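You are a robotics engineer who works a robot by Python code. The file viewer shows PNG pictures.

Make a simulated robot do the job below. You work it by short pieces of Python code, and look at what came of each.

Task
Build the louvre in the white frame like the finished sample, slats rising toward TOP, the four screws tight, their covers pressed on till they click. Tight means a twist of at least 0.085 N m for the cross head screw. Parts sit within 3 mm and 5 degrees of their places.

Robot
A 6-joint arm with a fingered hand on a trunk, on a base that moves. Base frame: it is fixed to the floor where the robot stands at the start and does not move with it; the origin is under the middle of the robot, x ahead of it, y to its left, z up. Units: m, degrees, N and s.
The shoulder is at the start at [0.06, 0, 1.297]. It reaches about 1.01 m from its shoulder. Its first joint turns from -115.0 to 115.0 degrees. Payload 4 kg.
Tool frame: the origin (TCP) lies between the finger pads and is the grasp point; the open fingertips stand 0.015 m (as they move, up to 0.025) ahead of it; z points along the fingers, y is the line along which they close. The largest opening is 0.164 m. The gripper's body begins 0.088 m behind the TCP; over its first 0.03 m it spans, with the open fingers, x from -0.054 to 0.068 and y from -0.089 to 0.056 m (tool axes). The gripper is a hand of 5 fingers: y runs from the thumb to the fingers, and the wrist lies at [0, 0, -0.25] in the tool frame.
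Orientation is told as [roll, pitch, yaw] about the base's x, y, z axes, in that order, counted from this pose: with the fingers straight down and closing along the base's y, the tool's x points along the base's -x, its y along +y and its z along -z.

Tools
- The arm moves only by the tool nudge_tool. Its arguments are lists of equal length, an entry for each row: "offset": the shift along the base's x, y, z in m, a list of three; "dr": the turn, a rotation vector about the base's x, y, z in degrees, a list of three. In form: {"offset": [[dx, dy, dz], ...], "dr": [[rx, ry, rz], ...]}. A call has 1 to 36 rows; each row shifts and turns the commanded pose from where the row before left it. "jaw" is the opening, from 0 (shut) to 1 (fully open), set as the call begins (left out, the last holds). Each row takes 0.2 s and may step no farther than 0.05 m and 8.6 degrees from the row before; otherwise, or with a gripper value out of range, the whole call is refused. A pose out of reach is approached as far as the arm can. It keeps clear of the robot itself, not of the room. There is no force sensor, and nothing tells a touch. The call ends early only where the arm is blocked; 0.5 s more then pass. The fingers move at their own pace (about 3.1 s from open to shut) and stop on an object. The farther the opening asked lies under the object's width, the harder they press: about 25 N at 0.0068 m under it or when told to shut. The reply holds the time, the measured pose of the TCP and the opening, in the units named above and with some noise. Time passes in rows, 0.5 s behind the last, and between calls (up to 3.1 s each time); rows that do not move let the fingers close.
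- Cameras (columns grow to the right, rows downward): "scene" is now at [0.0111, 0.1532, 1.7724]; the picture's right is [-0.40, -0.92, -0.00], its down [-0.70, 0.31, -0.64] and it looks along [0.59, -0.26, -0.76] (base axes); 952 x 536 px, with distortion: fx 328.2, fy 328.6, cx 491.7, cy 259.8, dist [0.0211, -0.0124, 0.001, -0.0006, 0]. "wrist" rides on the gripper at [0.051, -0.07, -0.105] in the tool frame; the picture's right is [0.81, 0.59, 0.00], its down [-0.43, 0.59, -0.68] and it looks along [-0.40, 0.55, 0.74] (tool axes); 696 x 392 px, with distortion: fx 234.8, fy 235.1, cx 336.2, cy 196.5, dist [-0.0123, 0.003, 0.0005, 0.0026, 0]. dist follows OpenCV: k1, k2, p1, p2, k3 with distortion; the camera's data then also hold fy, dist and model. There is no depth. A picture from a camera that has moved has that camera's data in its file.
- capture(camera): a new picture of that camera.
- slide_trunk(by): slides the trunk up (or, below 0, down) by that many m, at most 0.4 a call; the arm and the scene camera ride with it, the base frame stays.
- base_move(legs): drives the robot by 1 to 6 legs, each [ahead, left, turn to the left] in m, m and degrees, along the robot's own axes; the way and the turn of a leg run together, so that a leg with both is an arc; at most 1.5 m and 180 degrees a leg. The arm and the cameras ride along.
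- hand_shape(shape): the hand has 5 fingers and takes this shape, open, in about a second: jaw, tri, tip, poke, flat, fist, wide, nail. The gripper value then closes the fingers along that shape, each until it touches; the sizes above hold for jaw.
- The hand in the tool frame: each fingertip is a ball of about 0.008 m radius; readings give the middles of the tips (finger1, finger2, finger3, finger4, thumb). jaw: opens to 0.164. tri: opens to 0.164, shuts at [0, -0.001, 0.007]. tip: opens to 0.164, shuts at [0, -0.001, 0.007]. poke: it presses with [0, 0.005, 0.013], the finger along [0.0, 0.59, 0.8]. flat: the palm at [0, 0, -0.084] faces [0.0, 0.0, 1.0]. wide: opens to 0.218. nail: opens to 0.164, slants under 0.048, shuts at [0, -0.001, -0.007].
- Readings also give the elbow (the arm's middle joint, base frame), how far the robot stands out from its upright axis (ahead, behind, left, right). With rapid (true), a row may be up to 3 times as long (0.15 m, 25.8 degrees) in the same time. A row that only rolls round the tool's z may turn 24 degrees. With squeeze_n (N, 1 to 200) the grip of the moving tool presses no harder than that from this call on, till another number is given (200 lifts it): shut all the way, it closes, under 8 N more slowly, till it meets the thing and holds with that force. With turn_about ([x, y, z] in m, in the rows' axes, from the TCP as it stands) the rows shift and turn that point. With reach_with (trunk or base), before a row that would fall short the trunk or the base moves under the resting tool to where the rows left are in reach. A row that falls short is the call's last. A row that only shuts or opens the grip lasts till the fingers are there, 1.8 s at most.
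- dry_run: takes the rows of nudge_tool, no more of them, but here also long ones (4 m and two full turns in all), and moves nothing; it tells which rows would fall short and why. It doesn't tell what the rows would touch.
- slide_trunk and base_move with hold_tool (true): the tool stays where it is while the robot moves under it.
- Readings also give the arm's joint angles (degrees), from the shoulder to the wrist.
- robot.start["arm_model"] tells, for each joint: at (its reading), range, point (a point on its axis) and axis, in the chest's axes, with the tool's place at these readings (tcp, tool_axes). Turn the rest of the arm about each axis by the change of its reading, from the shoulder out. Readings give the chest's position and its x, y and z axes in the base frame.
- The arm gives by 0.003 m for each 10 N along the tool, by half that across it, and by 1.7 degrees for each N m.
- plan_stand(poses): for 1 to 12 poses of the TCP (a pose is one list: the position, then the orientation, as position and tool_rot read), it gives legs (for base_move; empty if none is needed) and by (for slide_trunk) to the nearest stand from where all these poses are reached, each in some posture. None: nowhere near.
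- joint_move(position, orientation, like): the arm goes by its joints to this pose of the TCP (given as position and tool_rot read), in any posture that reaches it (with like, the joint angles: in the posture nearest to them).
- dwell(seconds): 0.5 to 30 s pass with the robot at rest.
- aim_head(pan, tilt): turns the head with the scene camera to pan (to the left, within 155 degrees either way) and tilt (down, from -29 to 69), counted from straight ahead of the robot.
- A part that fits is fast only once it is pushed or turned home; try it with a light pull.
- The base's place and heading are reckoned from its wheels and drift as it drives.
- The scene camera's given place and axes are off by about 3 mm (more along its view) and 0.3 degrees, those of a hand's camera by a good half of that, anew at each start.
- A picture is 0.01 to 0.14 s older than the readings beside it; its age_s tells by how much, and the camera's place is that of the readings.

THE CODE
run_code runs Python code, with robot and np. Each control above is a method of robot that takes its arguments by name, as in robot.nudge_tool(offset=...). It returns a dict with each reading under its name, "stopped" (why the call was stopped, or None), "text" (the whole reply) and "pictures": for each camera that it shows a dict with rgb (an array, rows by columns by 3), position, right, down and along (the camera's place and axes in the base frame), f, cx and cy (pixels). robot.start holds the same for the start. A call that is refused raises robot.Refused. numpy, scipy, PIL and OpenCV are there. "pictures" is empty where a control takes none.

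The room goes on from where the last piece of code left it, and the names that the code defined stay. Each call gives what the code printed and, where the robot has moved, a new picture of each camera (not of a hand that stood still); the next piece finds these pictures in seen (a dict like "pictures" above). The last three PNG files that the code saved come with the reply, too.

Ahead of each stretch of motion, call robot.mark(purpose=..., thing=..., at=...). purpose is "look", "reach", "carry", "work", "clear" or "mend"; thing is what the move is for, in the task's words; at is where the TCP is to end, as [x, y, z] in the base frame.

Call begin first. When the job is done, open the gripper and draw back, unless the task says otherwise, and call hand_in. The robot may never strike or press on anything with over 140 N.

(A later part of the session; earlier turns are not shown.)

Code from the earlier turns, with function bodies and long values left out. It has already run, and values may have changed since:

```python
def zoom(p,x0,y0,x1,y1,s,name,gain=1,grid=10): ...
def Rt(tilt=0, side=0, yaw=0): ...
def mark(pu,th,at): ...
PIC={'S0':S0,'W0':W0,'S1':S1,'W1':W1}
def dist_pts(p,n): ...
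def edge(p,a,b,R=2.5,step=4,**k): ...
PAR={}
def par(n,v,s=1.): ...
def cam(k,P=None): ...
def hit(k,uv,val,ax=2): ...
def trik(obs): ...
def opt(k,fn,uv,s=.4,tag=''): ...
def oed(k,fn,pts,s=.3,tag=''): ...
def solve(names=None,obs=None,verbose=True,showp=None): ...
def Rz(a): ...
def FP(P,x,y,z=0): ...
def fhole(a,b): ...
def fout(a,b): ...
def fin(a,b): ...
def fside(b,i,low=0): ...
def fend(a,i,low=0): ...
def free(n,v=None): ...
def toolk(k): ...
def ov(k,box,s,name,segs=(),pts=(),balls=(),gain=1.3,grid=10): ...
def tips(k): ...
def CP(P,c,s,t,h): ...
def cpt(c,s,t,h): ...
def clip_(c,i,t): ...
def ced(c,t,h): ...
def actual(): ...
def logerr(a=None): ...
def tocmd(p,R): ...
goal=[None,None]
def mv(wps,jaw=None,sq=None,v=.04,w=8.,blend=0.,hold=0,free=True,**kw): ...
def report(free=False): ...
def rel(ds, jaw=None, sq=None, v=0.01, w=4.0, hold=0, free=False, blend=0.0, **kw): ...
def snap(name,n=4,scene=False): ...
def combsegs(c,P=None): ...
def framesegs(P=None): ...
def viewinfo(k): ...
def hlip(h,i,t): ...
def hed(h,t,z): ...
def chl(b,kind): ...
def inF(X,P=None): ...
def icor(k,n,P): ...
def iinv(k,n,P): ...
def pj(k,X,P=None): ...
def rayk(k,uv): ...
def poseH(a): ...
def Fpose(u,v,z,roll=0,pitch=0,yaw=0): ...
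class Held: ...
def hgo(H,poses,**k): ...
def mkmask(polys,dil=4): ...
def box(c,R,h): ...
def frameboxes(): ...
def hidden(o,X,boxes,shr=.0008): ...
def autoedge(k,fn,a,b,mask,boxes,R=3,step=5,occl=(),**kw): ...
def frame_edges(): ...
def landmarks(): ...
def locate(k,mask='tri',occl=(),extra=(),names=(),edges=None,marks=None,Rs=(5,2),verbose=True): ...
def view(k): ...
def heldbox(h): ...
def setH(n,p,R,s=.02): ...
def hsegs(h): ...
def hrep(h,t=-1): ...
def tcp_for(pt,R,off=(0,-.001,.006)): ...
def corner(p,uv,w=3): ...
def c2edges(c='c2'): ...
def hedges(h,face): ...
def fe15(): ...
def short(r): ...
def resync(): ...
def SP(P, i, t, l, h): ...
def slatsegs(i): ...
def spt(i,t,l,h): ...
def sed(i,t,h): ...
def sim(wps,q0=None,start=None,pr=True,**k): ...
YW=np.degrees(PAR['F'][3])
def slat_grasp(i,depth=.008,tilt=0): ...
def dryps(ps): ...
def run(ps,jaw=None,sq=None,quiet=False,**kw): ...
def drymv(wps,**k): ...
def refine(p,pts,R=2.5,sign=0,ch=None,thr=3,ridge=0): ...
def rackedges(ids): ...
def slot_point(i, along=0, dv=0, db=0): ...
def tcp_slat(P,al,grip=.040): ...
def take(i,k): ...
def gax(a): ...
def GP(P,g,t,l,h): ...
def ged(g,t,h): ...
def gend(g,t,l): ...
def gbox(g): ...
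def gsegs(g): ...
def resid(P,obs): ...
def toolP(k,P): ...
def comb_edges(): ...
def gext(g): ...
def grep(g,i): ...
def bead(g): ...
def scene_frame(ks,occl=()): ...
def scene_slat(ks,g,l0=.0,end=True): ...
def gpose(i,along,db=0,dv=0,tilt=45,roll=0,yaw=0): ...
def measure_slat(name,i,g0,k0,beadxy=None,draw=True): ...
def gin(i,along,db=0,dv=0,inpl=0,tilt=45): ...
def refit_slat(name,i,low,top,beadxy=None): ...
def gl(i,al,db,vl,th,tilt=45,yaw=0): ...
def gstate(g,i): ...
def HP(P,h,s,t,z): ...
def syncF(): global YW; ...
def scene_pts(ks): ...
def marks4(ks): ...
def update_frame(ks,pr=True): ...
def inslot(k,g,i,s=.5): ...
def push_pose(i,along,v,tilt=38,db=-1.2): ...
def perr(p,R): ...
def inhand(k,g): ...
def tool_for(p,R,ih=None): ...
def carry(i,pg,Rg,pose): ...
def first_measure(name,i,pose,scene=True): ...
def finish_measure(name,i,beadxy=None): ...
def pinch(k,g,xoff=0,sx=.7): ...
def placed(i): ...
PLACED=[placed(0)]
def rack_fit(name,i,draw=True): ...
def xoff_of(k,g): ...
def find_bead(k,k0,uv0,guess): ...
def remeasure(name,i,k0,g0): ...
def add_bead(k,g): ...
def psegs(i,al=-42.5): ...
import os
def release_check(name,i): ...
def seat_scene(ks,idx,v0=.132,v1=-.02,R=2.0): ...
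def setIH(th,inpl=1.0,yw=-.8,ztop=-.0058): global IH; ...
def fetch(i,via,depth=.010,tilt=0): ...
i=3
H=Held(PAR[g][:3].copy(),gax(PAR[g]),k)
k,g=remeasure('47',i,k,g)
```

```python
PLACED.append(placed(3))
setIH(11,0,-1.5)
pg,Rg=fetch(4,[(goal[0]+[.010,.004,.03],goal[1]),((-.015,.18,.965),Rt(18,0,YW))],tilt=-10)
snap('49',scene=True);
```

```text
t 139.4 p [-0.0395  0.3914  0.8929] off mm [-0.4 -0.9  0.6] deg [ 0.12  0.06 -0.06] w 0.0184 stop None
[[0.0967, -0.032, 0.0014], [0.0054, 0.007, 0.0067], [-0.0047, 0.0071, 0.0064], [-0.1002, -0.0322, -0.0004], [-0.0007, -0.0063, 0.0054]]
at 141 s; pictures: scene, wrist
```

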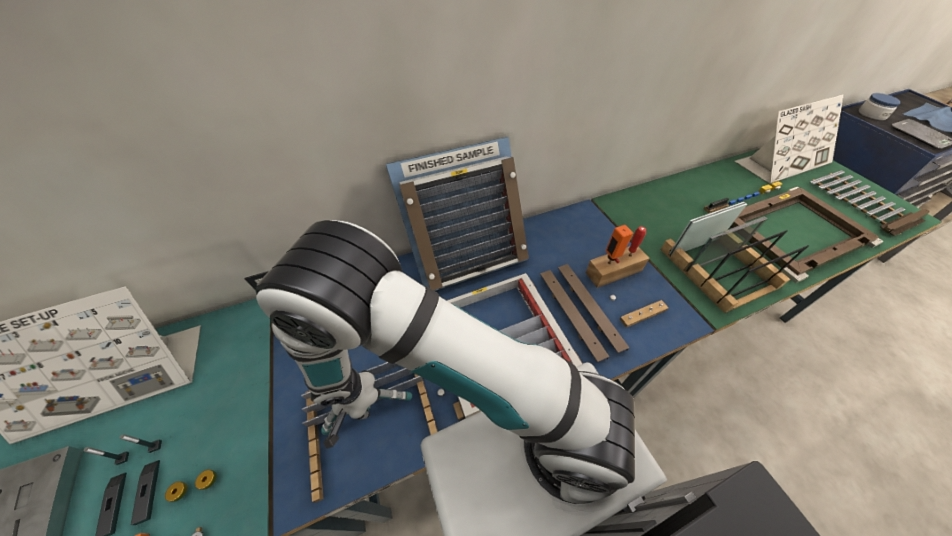

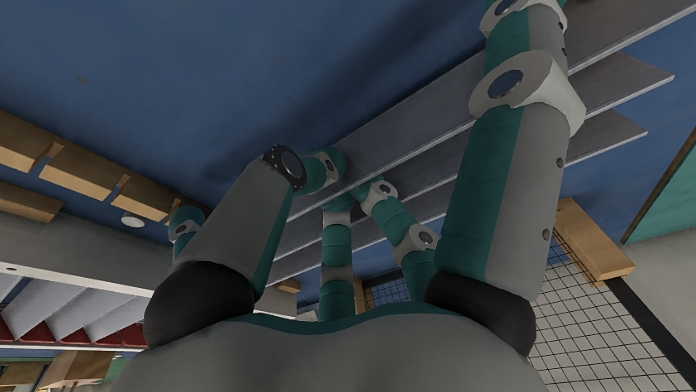

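```python
def sample_clear(p,R):
    pts=np.array([[x,y,z] for x in(-.03,0,.03) for y,z in[(.045,-.05),(.056,-.088),(.056,-.135),(.045,-.18),(.045,-.25)]]);X=p+pts@R.T
    d=-.884*(X[:,0]-.222)+.468*(X[:,2]-.953);return np.round(d.reshape(3,-1).min(0)*1e3)
i=4;pose=gpose(i,15,.5);print(sample_clear(*tool_for(*pose)));carry(i,pg,Rg,pose);XOFF=0
k,g=first_measure('50',i,pose)
add_bead(k,g);finish_measure('50',i);XOFF=xoff_of(k,g);print(XOFF)
```

```text
[64. 49. 44. 50. 43.]
t 146.5 p [0.0772 0.0003 0.9262] off mm [-1.3 -0.4 -1.3] deg [ 0.06 -0.27 -0.01] w 0.0 stop None
g50 [ 56.1   1.4 898.3  -7.5 733.  -32.7] +- [ 0.2  0.7  0.6 10.3  6.3  1.5]
W50 @hLtop -0.8/0.1
left end: along 16.3 across -6.7 v 147.5 ; right end: along 12.2 across 0.5 v -146.1 ; tilt 42.0 roll -0.43 yaw -1.57
[('pinch', 2), ('@so-1', 39), ('@si-1', 40), ('@si1', 19), ('@eo1', 37), ('@ei1', 45), ('@hLtop', 11), ('@hLtop', 11), ('@hLlip', 7), ('@hRtop', 5), ('@hRtop', 5), ('@hRtop', 5), ('@hRtop', 5), ('@hRtop', 5), ('@hRtop', 5), ('@hRtop', 5), ('@hRtop', 5), ('@h-1-1', 2), ('@s1n', 2), ('@s2n', 2), ('@low', 26), ('@topfar', 41), ('hole', 2), ('hole', 2), ('fr', 22), ('fr', 12), ('sl', 13), ('sl', 8)] F [-0.0119  0.0011  0.8951 -0.0053]
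tool vs cmd [-0.1 -0.3 -0.8] in hand [8.29 0.74 0.11] [ 0.5  3.2 -6.1]
bead at [643.4986  29.0493]
bead score 0.78 [643.3511  27.7143]
g50 [ 56.1   1.4 898.3  -6.9 732.  -32.5] +- [0.2 0.4 0.6 8.4 5.5 1.4]
W50 bead [0.3 1.1] | W50 @hLtop -0.8/0.1
left end: along 16.4 across -6.7 v 147.5 ; right end: along 12.2 across 0.4 v -146.1 ; tilt 41.9 roll -0.39 yaw -1.56
[('pinch', 2), ('bead', 2), ('@so-1', 39), ('@si-1', 40), ('@si1', 19), ('@eo1', 37), ('@ei1', 45), ('@hLtop', 11), ('@hLtop', 11), ('@hLlip', 7), ('@hRtop', 5), ('@hRtop', 5), ('@hRtop', 5), ('@hRtop', 5), ('@hRtop', 5), ('@hRtop', 5), ('@hRtop', 5), ('@hRtop', 5), ('@h-1-1', 2), ('@s1n', 2), ('@s2n', 2), ('@low', 27), ('@topfar', 41), ('hole', 2), ('hole', 2), ('fr', 22), ('fr', 12), ('sl', 13), ('sl', 8)] F [-0.0119  0.0011  0.8951 -0.0053]
tool vs cmd [-0.1 -0.3 -0.8] in hand [8.23 0.76 0.08] [ 0.4  3.2 -6.1]
bead at [643.6657  28.8521]
1.427681200925093e-05
at 146 s; pictures: scene, wrist, a.png, b.png
```

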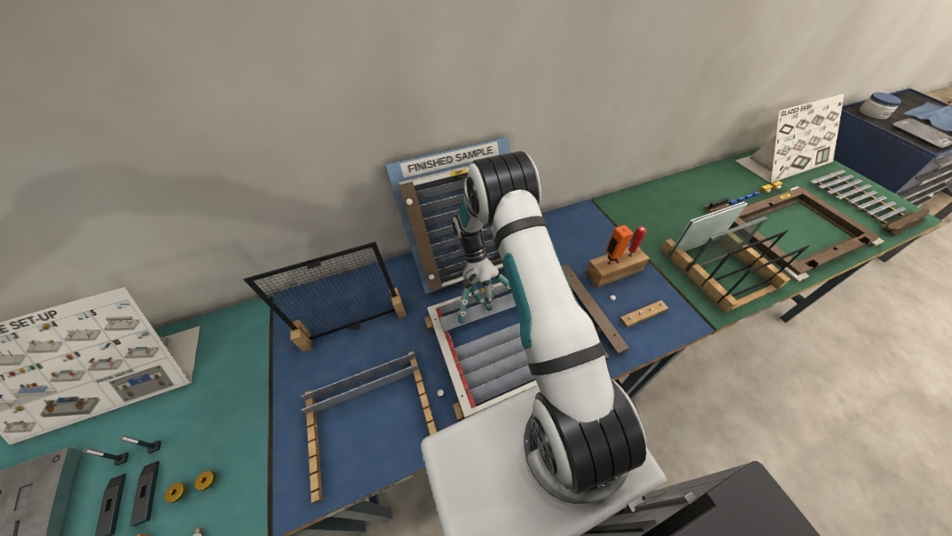

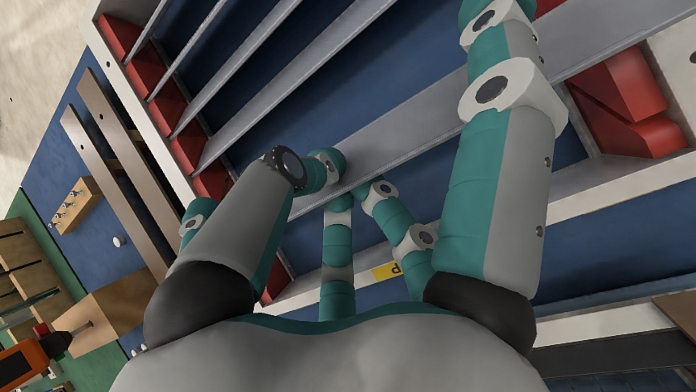

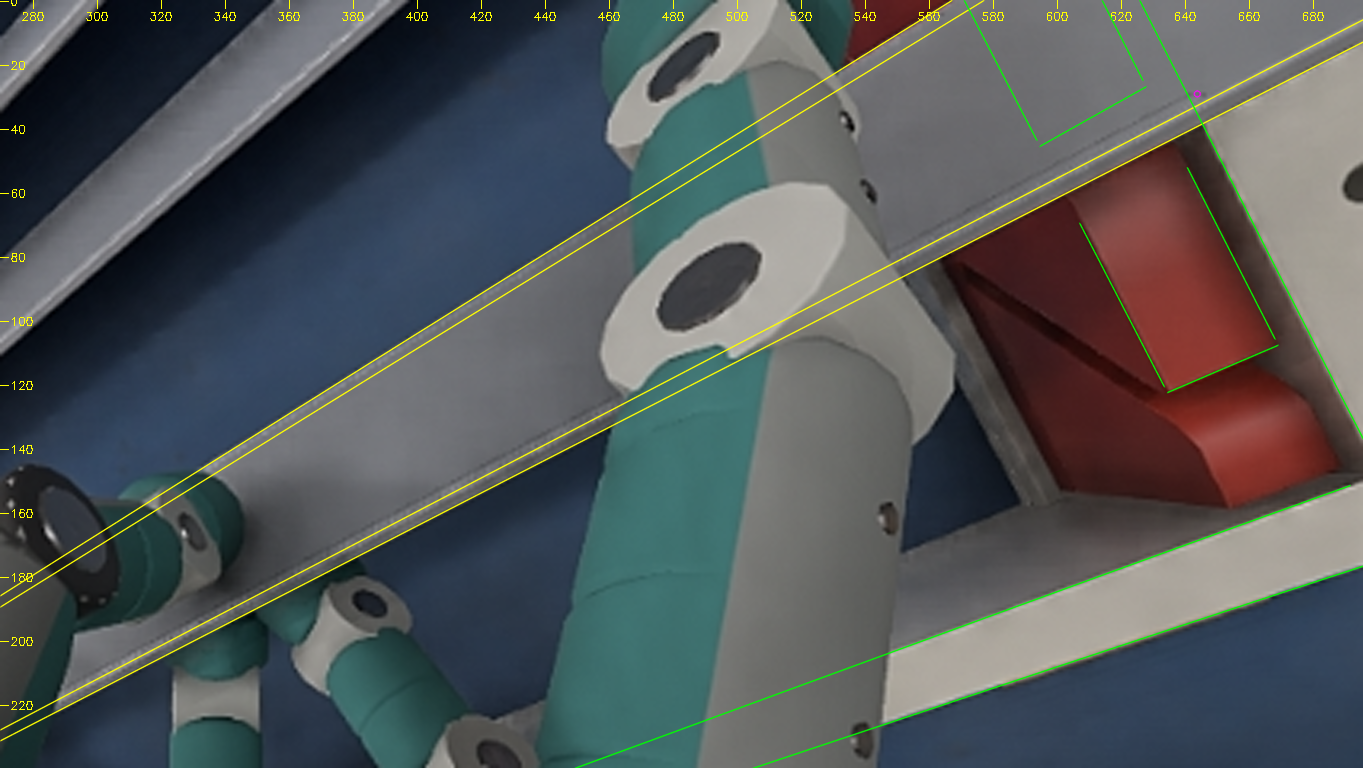

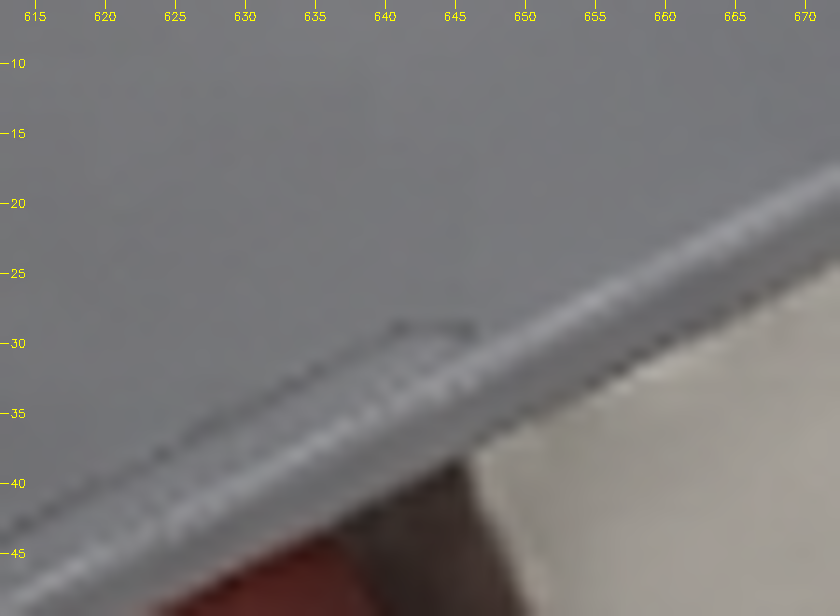

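```python
H=Held(PAR[g][:3].copy(),gax(PAR[g]),k);print(sample_clear(*H.tool(*gpose(i,13,-1.2))))
hgo(H,[gpose(i,13,-1.4),gpose(i,10.5,-1.3)],v=.003,w=1.8,hold=2)
k,g=remeasure('51',i,k,g)
```

```text
[63. 46. 39. 43. 32.]
t 148.2 p [0.0741 0.0004 0.9242] off mm [-1.4  0.3  0.8] deg [ 0.15  0.3  -0.27] w 0.0 stop None
bead score 0.77 [641.3592  27.7347]
g51 [ 51.8   0.6 897.   -5.7 792.6  -5.6] +- [0.2 0.4 0.6 8.1 5.5 1.7]
W51 bead [0.3 1.2] | W51 @hLtop -0.7/0.1
left end: along 9.7 across -1.6 v 146.7 ; right end: along 10.9 across -0.4 v -147.0 ; tilt 45.4 roll -0.32 yaw -0.01
[('pinch', 2), ('bead', 2), ('@so-1', 37), ('@si-1', 39), ('@si1', 16), ('@eo1', 22), ('@ei1', 44), ('@hLtop', 11), ('@hLtop', 12), ('@hLlip', 7), ('@hRtop', 5), ('@hRtop', 5), ('@hRtop', 5), ('@hRtop', 5), ('@hRtop', 5), ('@hRtop', 5), ('@hRtop', 5), ('@hRtop', 5), ('@h-1-1', 2), ('@s1n', 2), ('@s2n', 2), ('@low', 27), ('@topfar', 38), ('hole', 2), ('hole', 2), ('fr', 22), ('fr', 12), ('sl', 13), ('sl', 9)] F [-0.0119  0.0011  0.8951 -0.0054]
tool vs cmd [-0.3 -0.5 -1. ] in hand [8.39 0.31 0.21] [ 0.6  3.2 -6.2]
bead at [641.6444  28.8862]
at 148 s; pictures: scene, wrist, a.png, b.png
```

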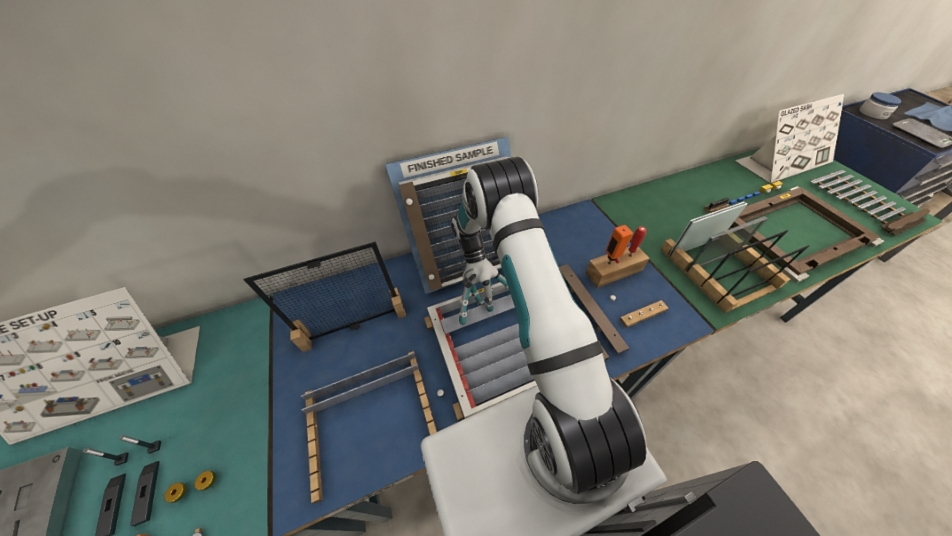

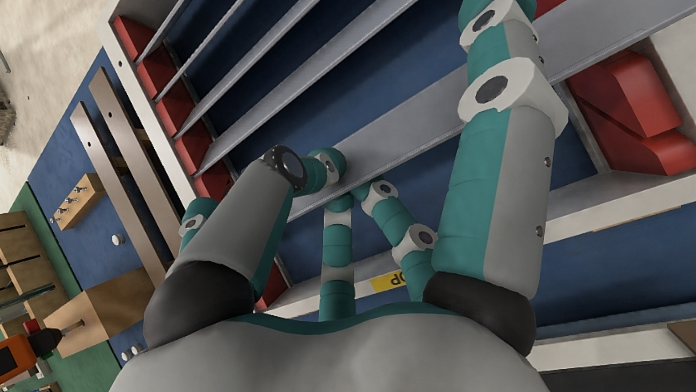

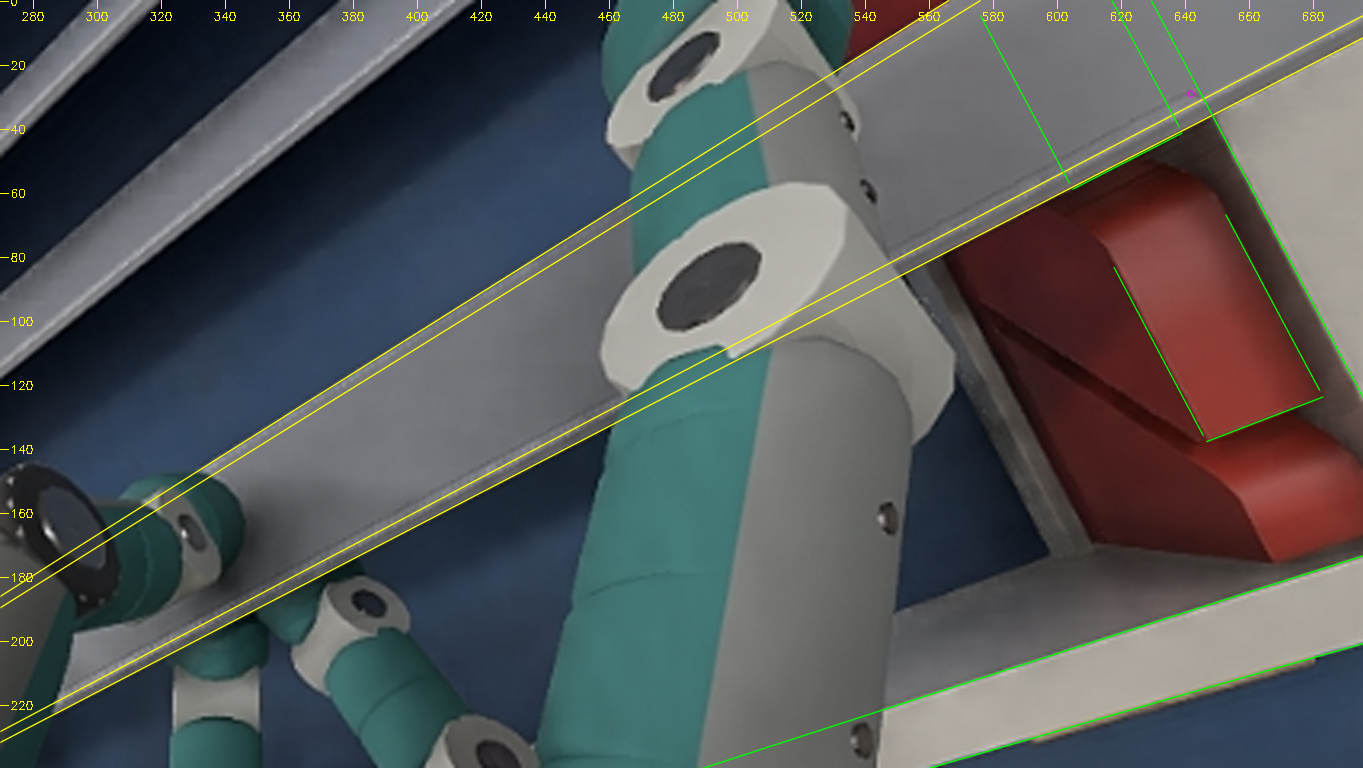

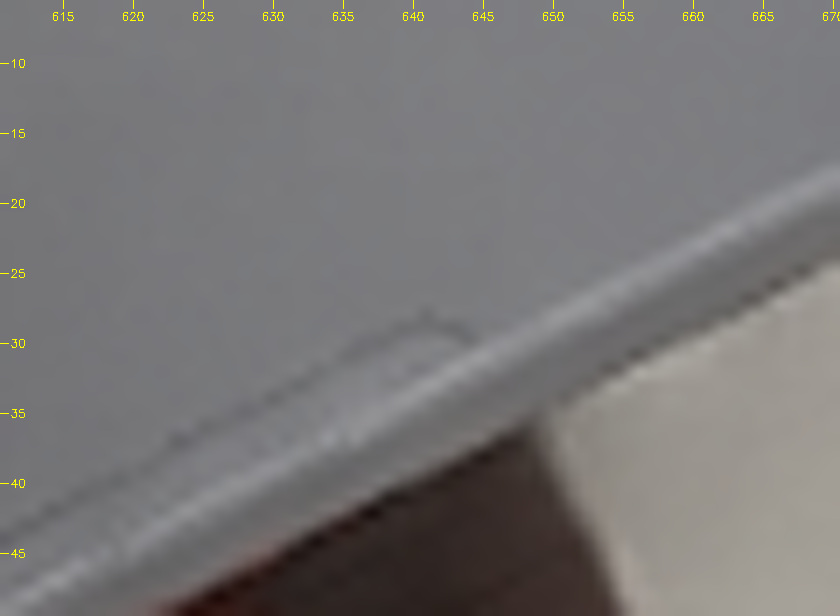

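```python
def ends(g,i):
    out=[]
    for l in(1,-1):
        X=inF(GP(PAR,g,0,l,0))-inF(slot_point(i));out.append(((X[0]+X[2])*707.1,(X[2]-X[0])*707.1,X[1]*1e3))
    return np.array(out)
H=Held(PAR[g][:3].copy(),gax(PAR[g]),k)
mark('work','slat 5',H.tool(*gin(i,-26,-.8))[0])
hgo(H,[gin(i,6,-1.5,0),gin(i,-2,-1.5,0),gin(i,-10,-1,-.1)],v=[.003,.005,.006],w=.6,hold=1)
k,g=remeasure('52',i,k,g);E=ends(g,i)
if E[:,0].max()<-7 and abs(E[0,0]-E[1,0])<3.5:
    H=Held(PAR[g][:3].copy(),gax(PAR[g]),k)
    hgo(H,[gin(i,-15,-.7,-.2),gin(i,-27,-.6,-.4)],v=[.005,.007],w=1.,hold=1)
    k,g=remeasure('53',i,k,g)
os.remove('b.png')
```

```text
t 150.1 p [0.0604 0.0004 0.9105] off mm [-0.2  0.4  1.4] deg [-0.13 -0.18 -0.08] w 0.0 stop None
bead score 0.80 [646.5633  26.9399]
g52 [ 38.1   0.8 882.2  14.5 749.9 -16.2] +- [0.2 0.4 0.6 8.3 5.2 1.6]
W52 bead [0.2 0.9]
left end: along -7.3 across -1.2 v 146.8 ; right end: along -12.7 across -1.9 v -146.9 ; tilt 43.0 roll 0.83 yaw -0.65
[('pinch', 2), ('bead', 2), ('@so-1', 41), ('@si-1', 38), ('@eo-1', 5), ('@ei-1', 4), ('@eo1', 30), ('@ei1', 30), ('@hLtop', 4), ('@hLlip', 8), ('@hLtop', 13), ('@hRtop', 5), ('@hRtop', 6), ('@hRtop', 5), ('@hRtop', 6), ('@hRtop', 5), ('@hRtop', 6), ('@hRtop', 5), ('@hRtop', 6), ('@h-1-1', 2), ('@s1n', 2), ('@s2n', 2), ('@low', 28), ('@topfar', 38), ('hole', 2), ('hole', 2), ('fr', 22), ('fr', 12), ('sl', 13), ('sl', 8)] F [-0.0116  0.0011  0.8951 -0.0048]
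tool vs cmd [ 0.1 -0.5 -1.2] in hand [6.5  1.37 0.09] [-0.   2.1 -6.4]
bead at [646.8005  27.8535]
at 150 s; pictures: scene, wrist, a.png
```

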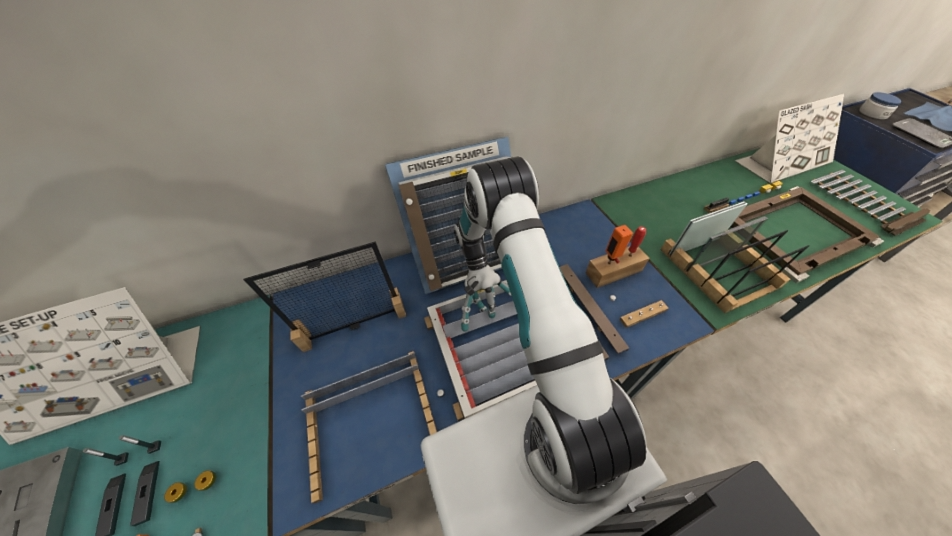

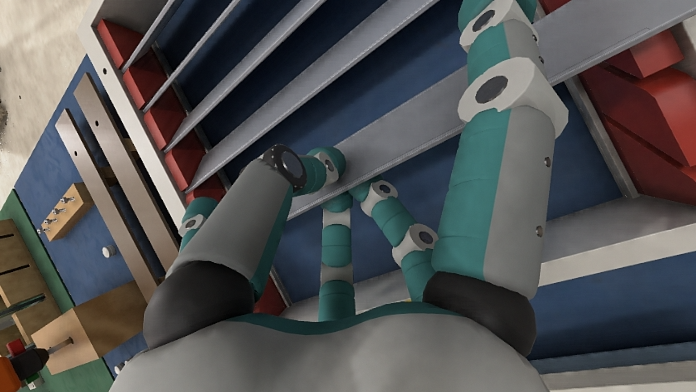

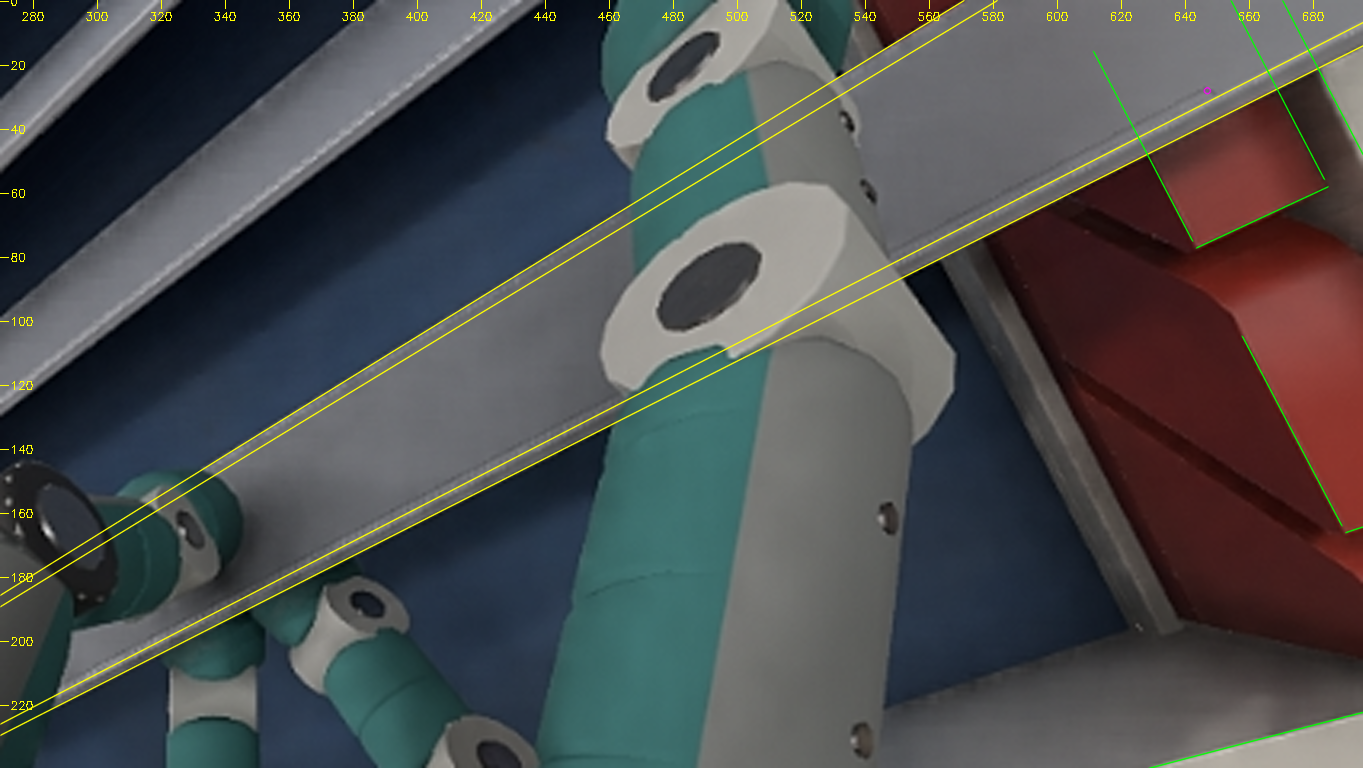

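```python
H=Held(PAR[g][:3].copy(),gax(PAR[g]),k)
hgo(H,[gin(i,-14,-1.0,-.3,tilt=43.3),gin(i,-25,-.8,-.4,tilt=43.5)],v=[.003,.006],w=.6,hold=1)
k,g=remeasure('53',i,k,g)
os.remove('b.png')
```

```text
t 151.8 p [0.0512 0.0002 0.8993] off mm [ 1.  -0.   0.7] deg [-0.07 -0.04 -0.15] w 0.0 stop None
bead score 0.84 [650.6725  24.824 ]
g53 [ 28.8   1.1 871.7   7.2 743.2  -7.4] +- [0.2 0.4 0.6 8.4 5.1 1.5]
W53 bead [0.2 0.9] | W53 @si-1 -0.5/0.0
left end: along -23.1 across -1.7 v 146.9 ; right end: along -25.2 across -2.6 v -146.8 ; tilt 42.6 roll 0.41 yaw -0.16
[('pinch', 2), ('bead', 2), ('@so-1', 42), ('@si-1', 39), ('@eo-1', 5), ('@ei-1', 5), ('@eo1', 31), ('@ei1', 30), ('@hLtop', 11), ('@hRtop', 6), ('@hRtop', 6), ('@hRtop', 6), ('@hRtop', 6), ('@hRtop', 6), ('@hRtop', 6), ('@hRtop', 6), ('@hRtop', 6), ('@h-1-1', 2), ('@s1n', 2), ('@s2n', 2), ('@low', 27), ('@topfar', 40), ('hole', 2), ('hole', 2), ('fr', 22), ('fr', 12), ('sl', 13), ('sl', 8)] F [-0.0113  0.0012  0.8951 -0.0046]
tool vs cmd [ 1.5 -0.1 -1.6] in hand [ 5.64  1.85 -0.24] [-0.1  1.8 -6.7]
bead at [650.9112  25.7087]
at 152 s; pictures: scene, wrist, a.png
```

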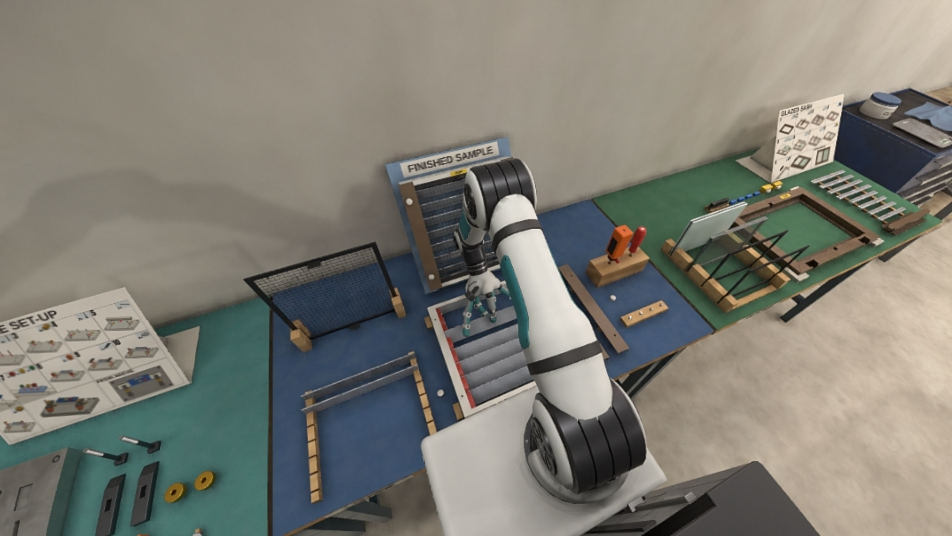

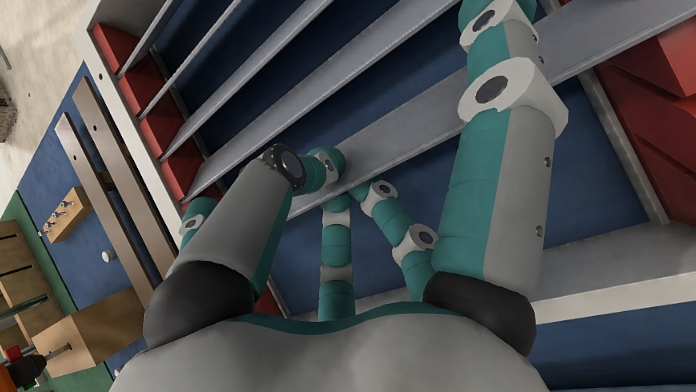

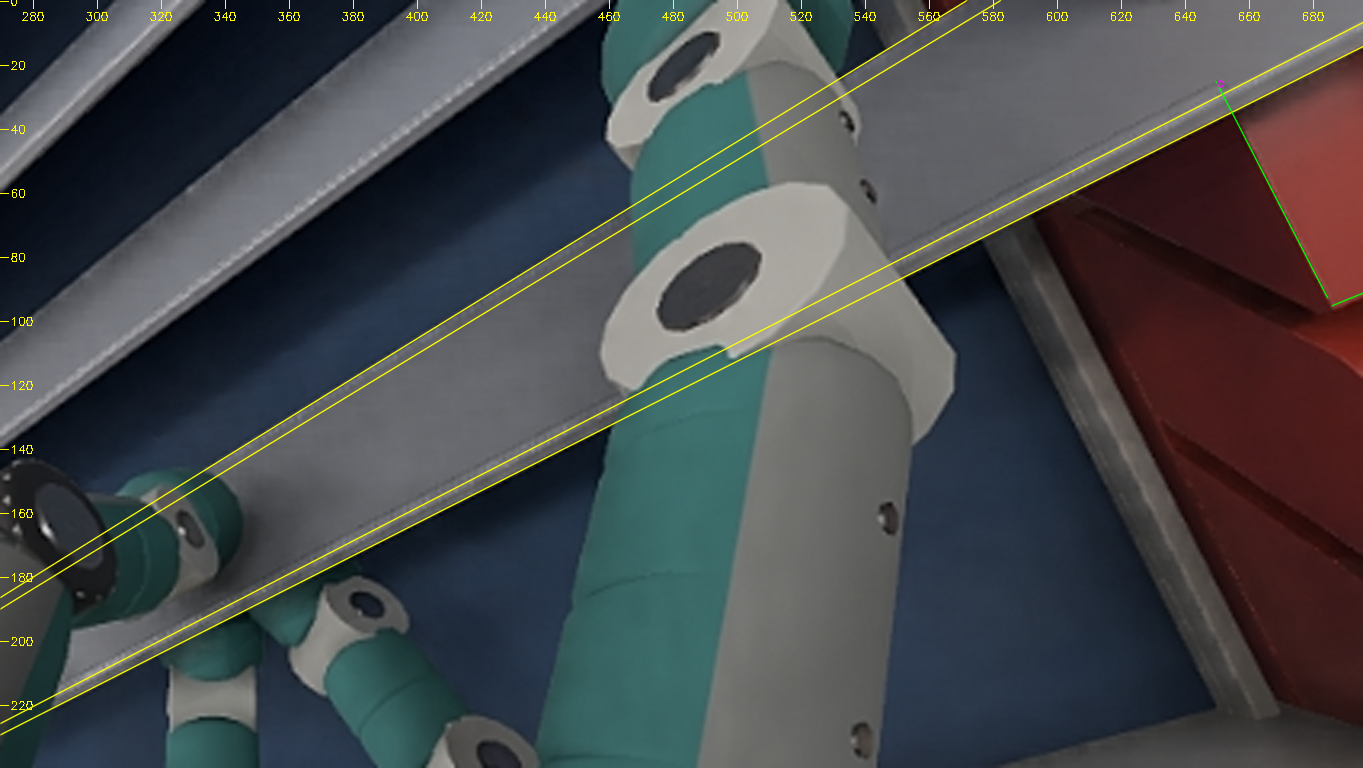

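```python
release_check('54',4);seat_scene('S54',[2,3,4]);
```

```text
t 153.5 p [0.0492 0.0014 0.8995] err mm [-0.9  0.7 -0.3] deg [-0.16 -0.18 -0.03] w 0.0203
slat 2 top edge along: left -0.3 mid -0.1 right 0.0 n 36 rms 0.17
slat 3 top edge along: left -0.3 mid -0.9 right -1.5 n 40 rms 0.30
slat 4 top edge along: left 0.0 mid 1.1 right 2.2 n 36 rms 1.35
at 153 s; pictures: scene, wrist, a.png
```

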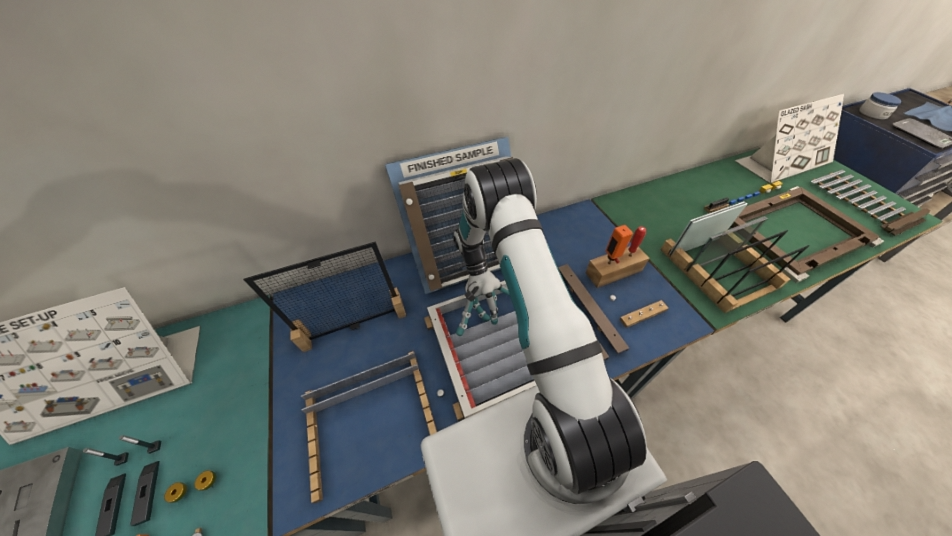

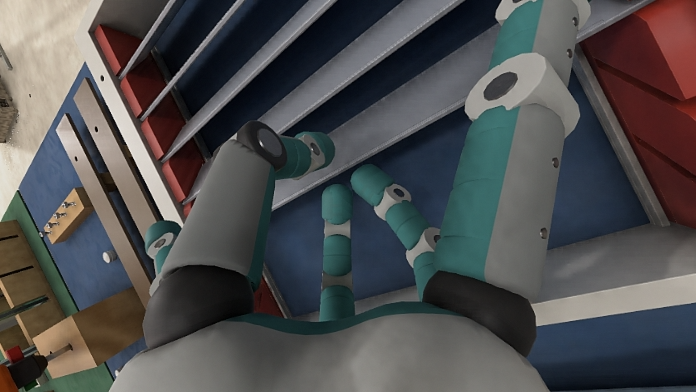

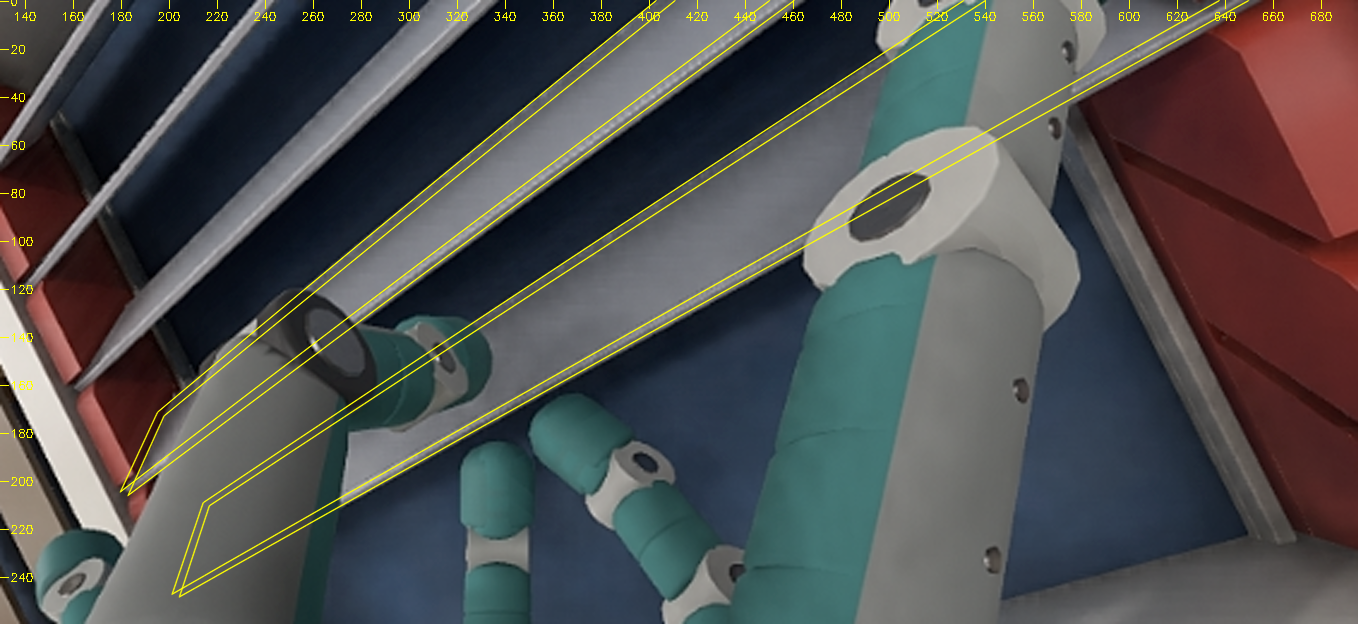

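```python
PLACED.append(placed(4))
def tool_ray(k,uv):
    o,d=rayk(k,uv);p,R=viewinfo(k);return R.T@(o-p),R.T@d
for kk,pts in[('W53',[(366,190),(381,192),(400,216),(416,240),(425,275)]),('W54',[(368,181),(394,198),(408,221),(424,245),(430,270)])]:
    for uv in pts:
        o,d=tool_ray(kk,uv);n=np.array([.809,-.588,0]);t=-(o@n)/(d@n);X=o+t*d;print(kk,uv,np.round(X*1e3,1))
for kk,pts in[('W53',[(338,195),(337,218),(337,245),(337,272),(337,300)]),('W54',[(337,198),(337,228),(337,255),(337,282),(337,305)])]:
    for uv in pts:
        o,d=tool_ray(kk,uv);n=np.array([.809,.588,0]);t=-(o@n)/(d@n);X=o+t*d;print(kk,uv,np.round(X*1e3,1))
print(PIC['W54']['reading']['fingertips'])
zoom(PIC['W53'],300,150,470,330,6,'a.png')
```

```text
W53 (366, 190) [10.7 14.7 -0.3]
W53 (381, 192) [16.6 22.8  1.5]
W53 (400, 216) [ 22.   30.2 -15.5]
W53 (416, 240) [ 25.5  35.1 -30.7]
W53 (425, 275) [ 25.   34.3 -50.5]
W54 (368, 181) [12.  16.6  9.1]
W54 (394, 198) [21.5 29.5 -1.1]
W54 (408, 221) [ 24.6  33.8 -18. ]
W54 (424, 245) [ 27.9  38.3 -32.9]
W54 (430, 270) [ 27.1  37.3 -47.3]
W53 (338, 195) [ 37.4 -51.4 -80.4]
W53 (337, 218) [ 18.  -24.7 -55.1]
W53 (337, 245) [ 17.5 -24.1 -64.9]
W53 (337, 272) [ 16.6 -22.8 -72.5]
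W53 (337, 300) [ 15.1 -20.7 -78.9]
W54 (337, 198) [ 17.8 -24.5 -45.6]
W54 (337, 228) [ 17.9 -24.6 -59. ]
W54 (337, 255) [ 17.2 -23.7 -67.9]
W54 (337, 282) [ 16.1 -22.2 -74.9]
W54 (337, 305) [ 14.8 -20.3 -80. ]
[[0.108, -0.0349, -0.0059], [0.0095, 0.0141, 0.0059], [-0.0097, 0.015, 0.0062], [-0.1116, -0.0371, -0.0102], [-0.0002, -0.0169, 0.0056]]
at 153 s; pictures: a.png
```

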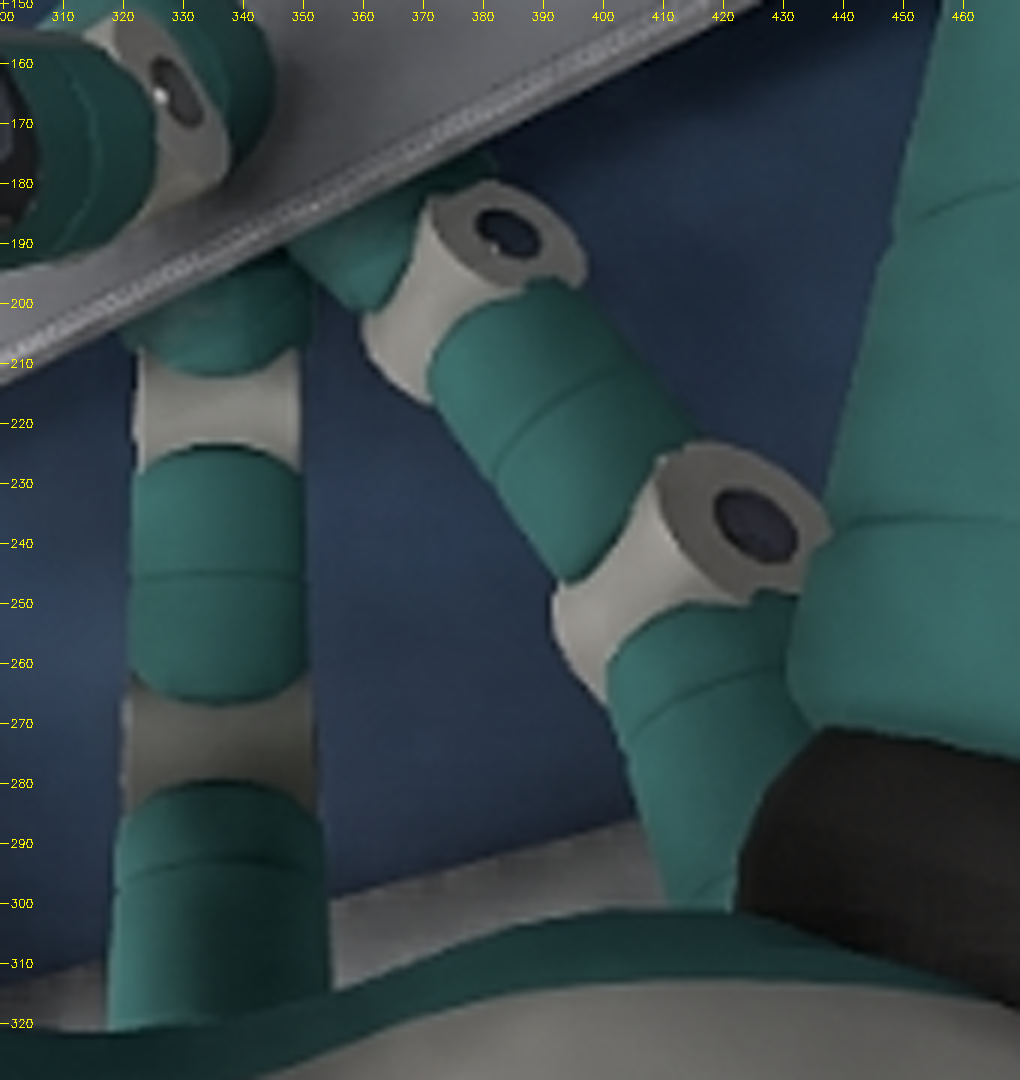

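```python
setIH(8.5,.5,-.5)
pg,Rg=fetch(5,[(goal[0]+[.008,.004,.03],goal[1]),((.02,.18,.965),Rt(15,0,YW))],tilt=-6,depth=.009)
snap('55',scene=True);
i=5;pose=gpose(i,14.5,1.0,tilt=38);print(sample_clear(*tool_for(*pose)),tool_for(*pose)[0])
```

```text
t 157.2 p [-0.0037  0.3908  0.8918] off mm [-1.1 -1.3 -1.5] deg [-0.03  0.12 -0.1 ] w 0.0203 stop None
[[0.107, -0.0349, -0.0059], [0.0048, 0.0063, 0.0092], [-0.0064, 0.0061, 0.0068], [-0.1088, -0.035, -0.0083], [-0.0004, -0.0085, 0.0056]]
[35. 23. 22. 32. 30.] [0.117  0.0005 0.9302]
at 159 s; pictures: scene, wrist
```

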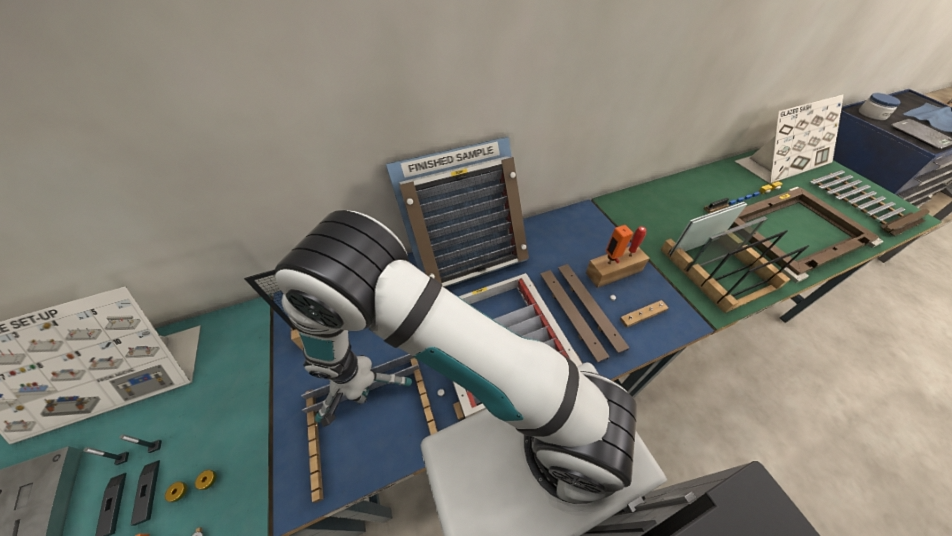

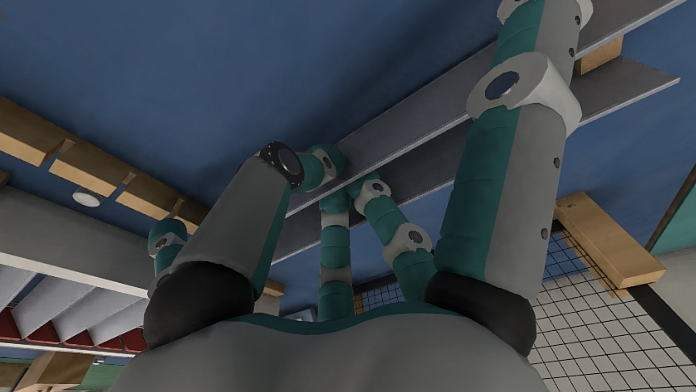

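```python
carry(i,pg,Rg,pose);XOFF=0
k,g=first_measure('56',i,pose)
add_bead(k,g);finish_measure('56',i);XOFF=xoff_of(k,g);print(XOFF)
```

```text
t 162.7 p [ 0.1167 -0.0003  0.931 ] off mm [-0.2 -0.9  0.8] deg [-0.1  -0.29 -0.34] w 0.0 stop None
g56 [ 95.   -1.6 899.2 -56.1 639.7  18.8] +- [ 0.2  0.8  0.7 12.5  5.9  1.8]

left end: along 3.9 across -3.1 v 144.4 ; right end: along 20.8 across 3.4 v -148.7 ; tilt 36.7 roll -3.22 yaw 1.44
[('pinch', 2), ('@so-1', 48), ('@si-1', 47), ('@si1', 8), ('@eo1', 42), ('@ei1', 29), ('@hLlip', 7), ('@hRtop', 6), ('@hRtop', 6), ('@hRtop', 6), ('@hRtop', 6), ('@hRtop', 6), ('@hRtop', 6), ('@hRtop', 5), ('@hRtop', 6), ('@h-1-1', 2), ('@s1n', 2), ('@s2n', 2), ('@low', 26), ('@topfar', 38), ('hole', 2), ('hole', 2), ('fr', 22), ('fr', 12), ('sl', 13), ('sl', 6)] F [-0.0113  0.0013  0.8951 -0.0064]
tool vs cmd [ 0.7  0.4 -0.2] in hand [ 7.39 -3.   -0.22] [-0.2  0.8 -4.3]
bead at [614.7707  16.9152]
bead score 0.71 [618.1432  13.7002]
g56 [ 95.1  -1.  899.2 -46.7 636.2  19.9] +- [ 0.2  0.5  0.7 10.3  5.3  1.7]
W56 bead [0.3 0.8]
left end: along 4.8 across -2.1 v 145.0 ; right end: along 20.0 across 2.2 v -148.3 ; tilt 36.5 roll -2.68 yaw 1.51
[('pinch', 2), ('bead', 2), ('@so-1', 48), ('@si-1', 47), ('@si1', 8), ('@eo1', 42), ('@ei1', 29), ('@hLlip', 7), ('@hRtop', 6), ('@hRtop', 6), ('@hRtop', 6), ('@hRtop', 6), ('@hRtop', 6), ('@hRtop', 6), ('@hRtop', 5), ('@hRtop', 6), ('@h-1-1', 2), ('@s1n', 2), ('@s2n', 2), ('@low', 25), ('@topfar', 38), ('hole', 2), ('hole', 2), ('fr', 22), ('fr', 12), ('sl', 13), ('sl', 6)] F [-0.0113  0.0013  0.8951 -0.0064]
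tool vs cmd [ 0.7  0.4 -0.2] in hand [ 7.2  -2.58 -0.57] [ 0.   0.7 -4.3]
bead at [618.4088  14.504 ]
-0.0003254192381657875
at 163 s; pictures: scene, wrist, a.png, b.png
```

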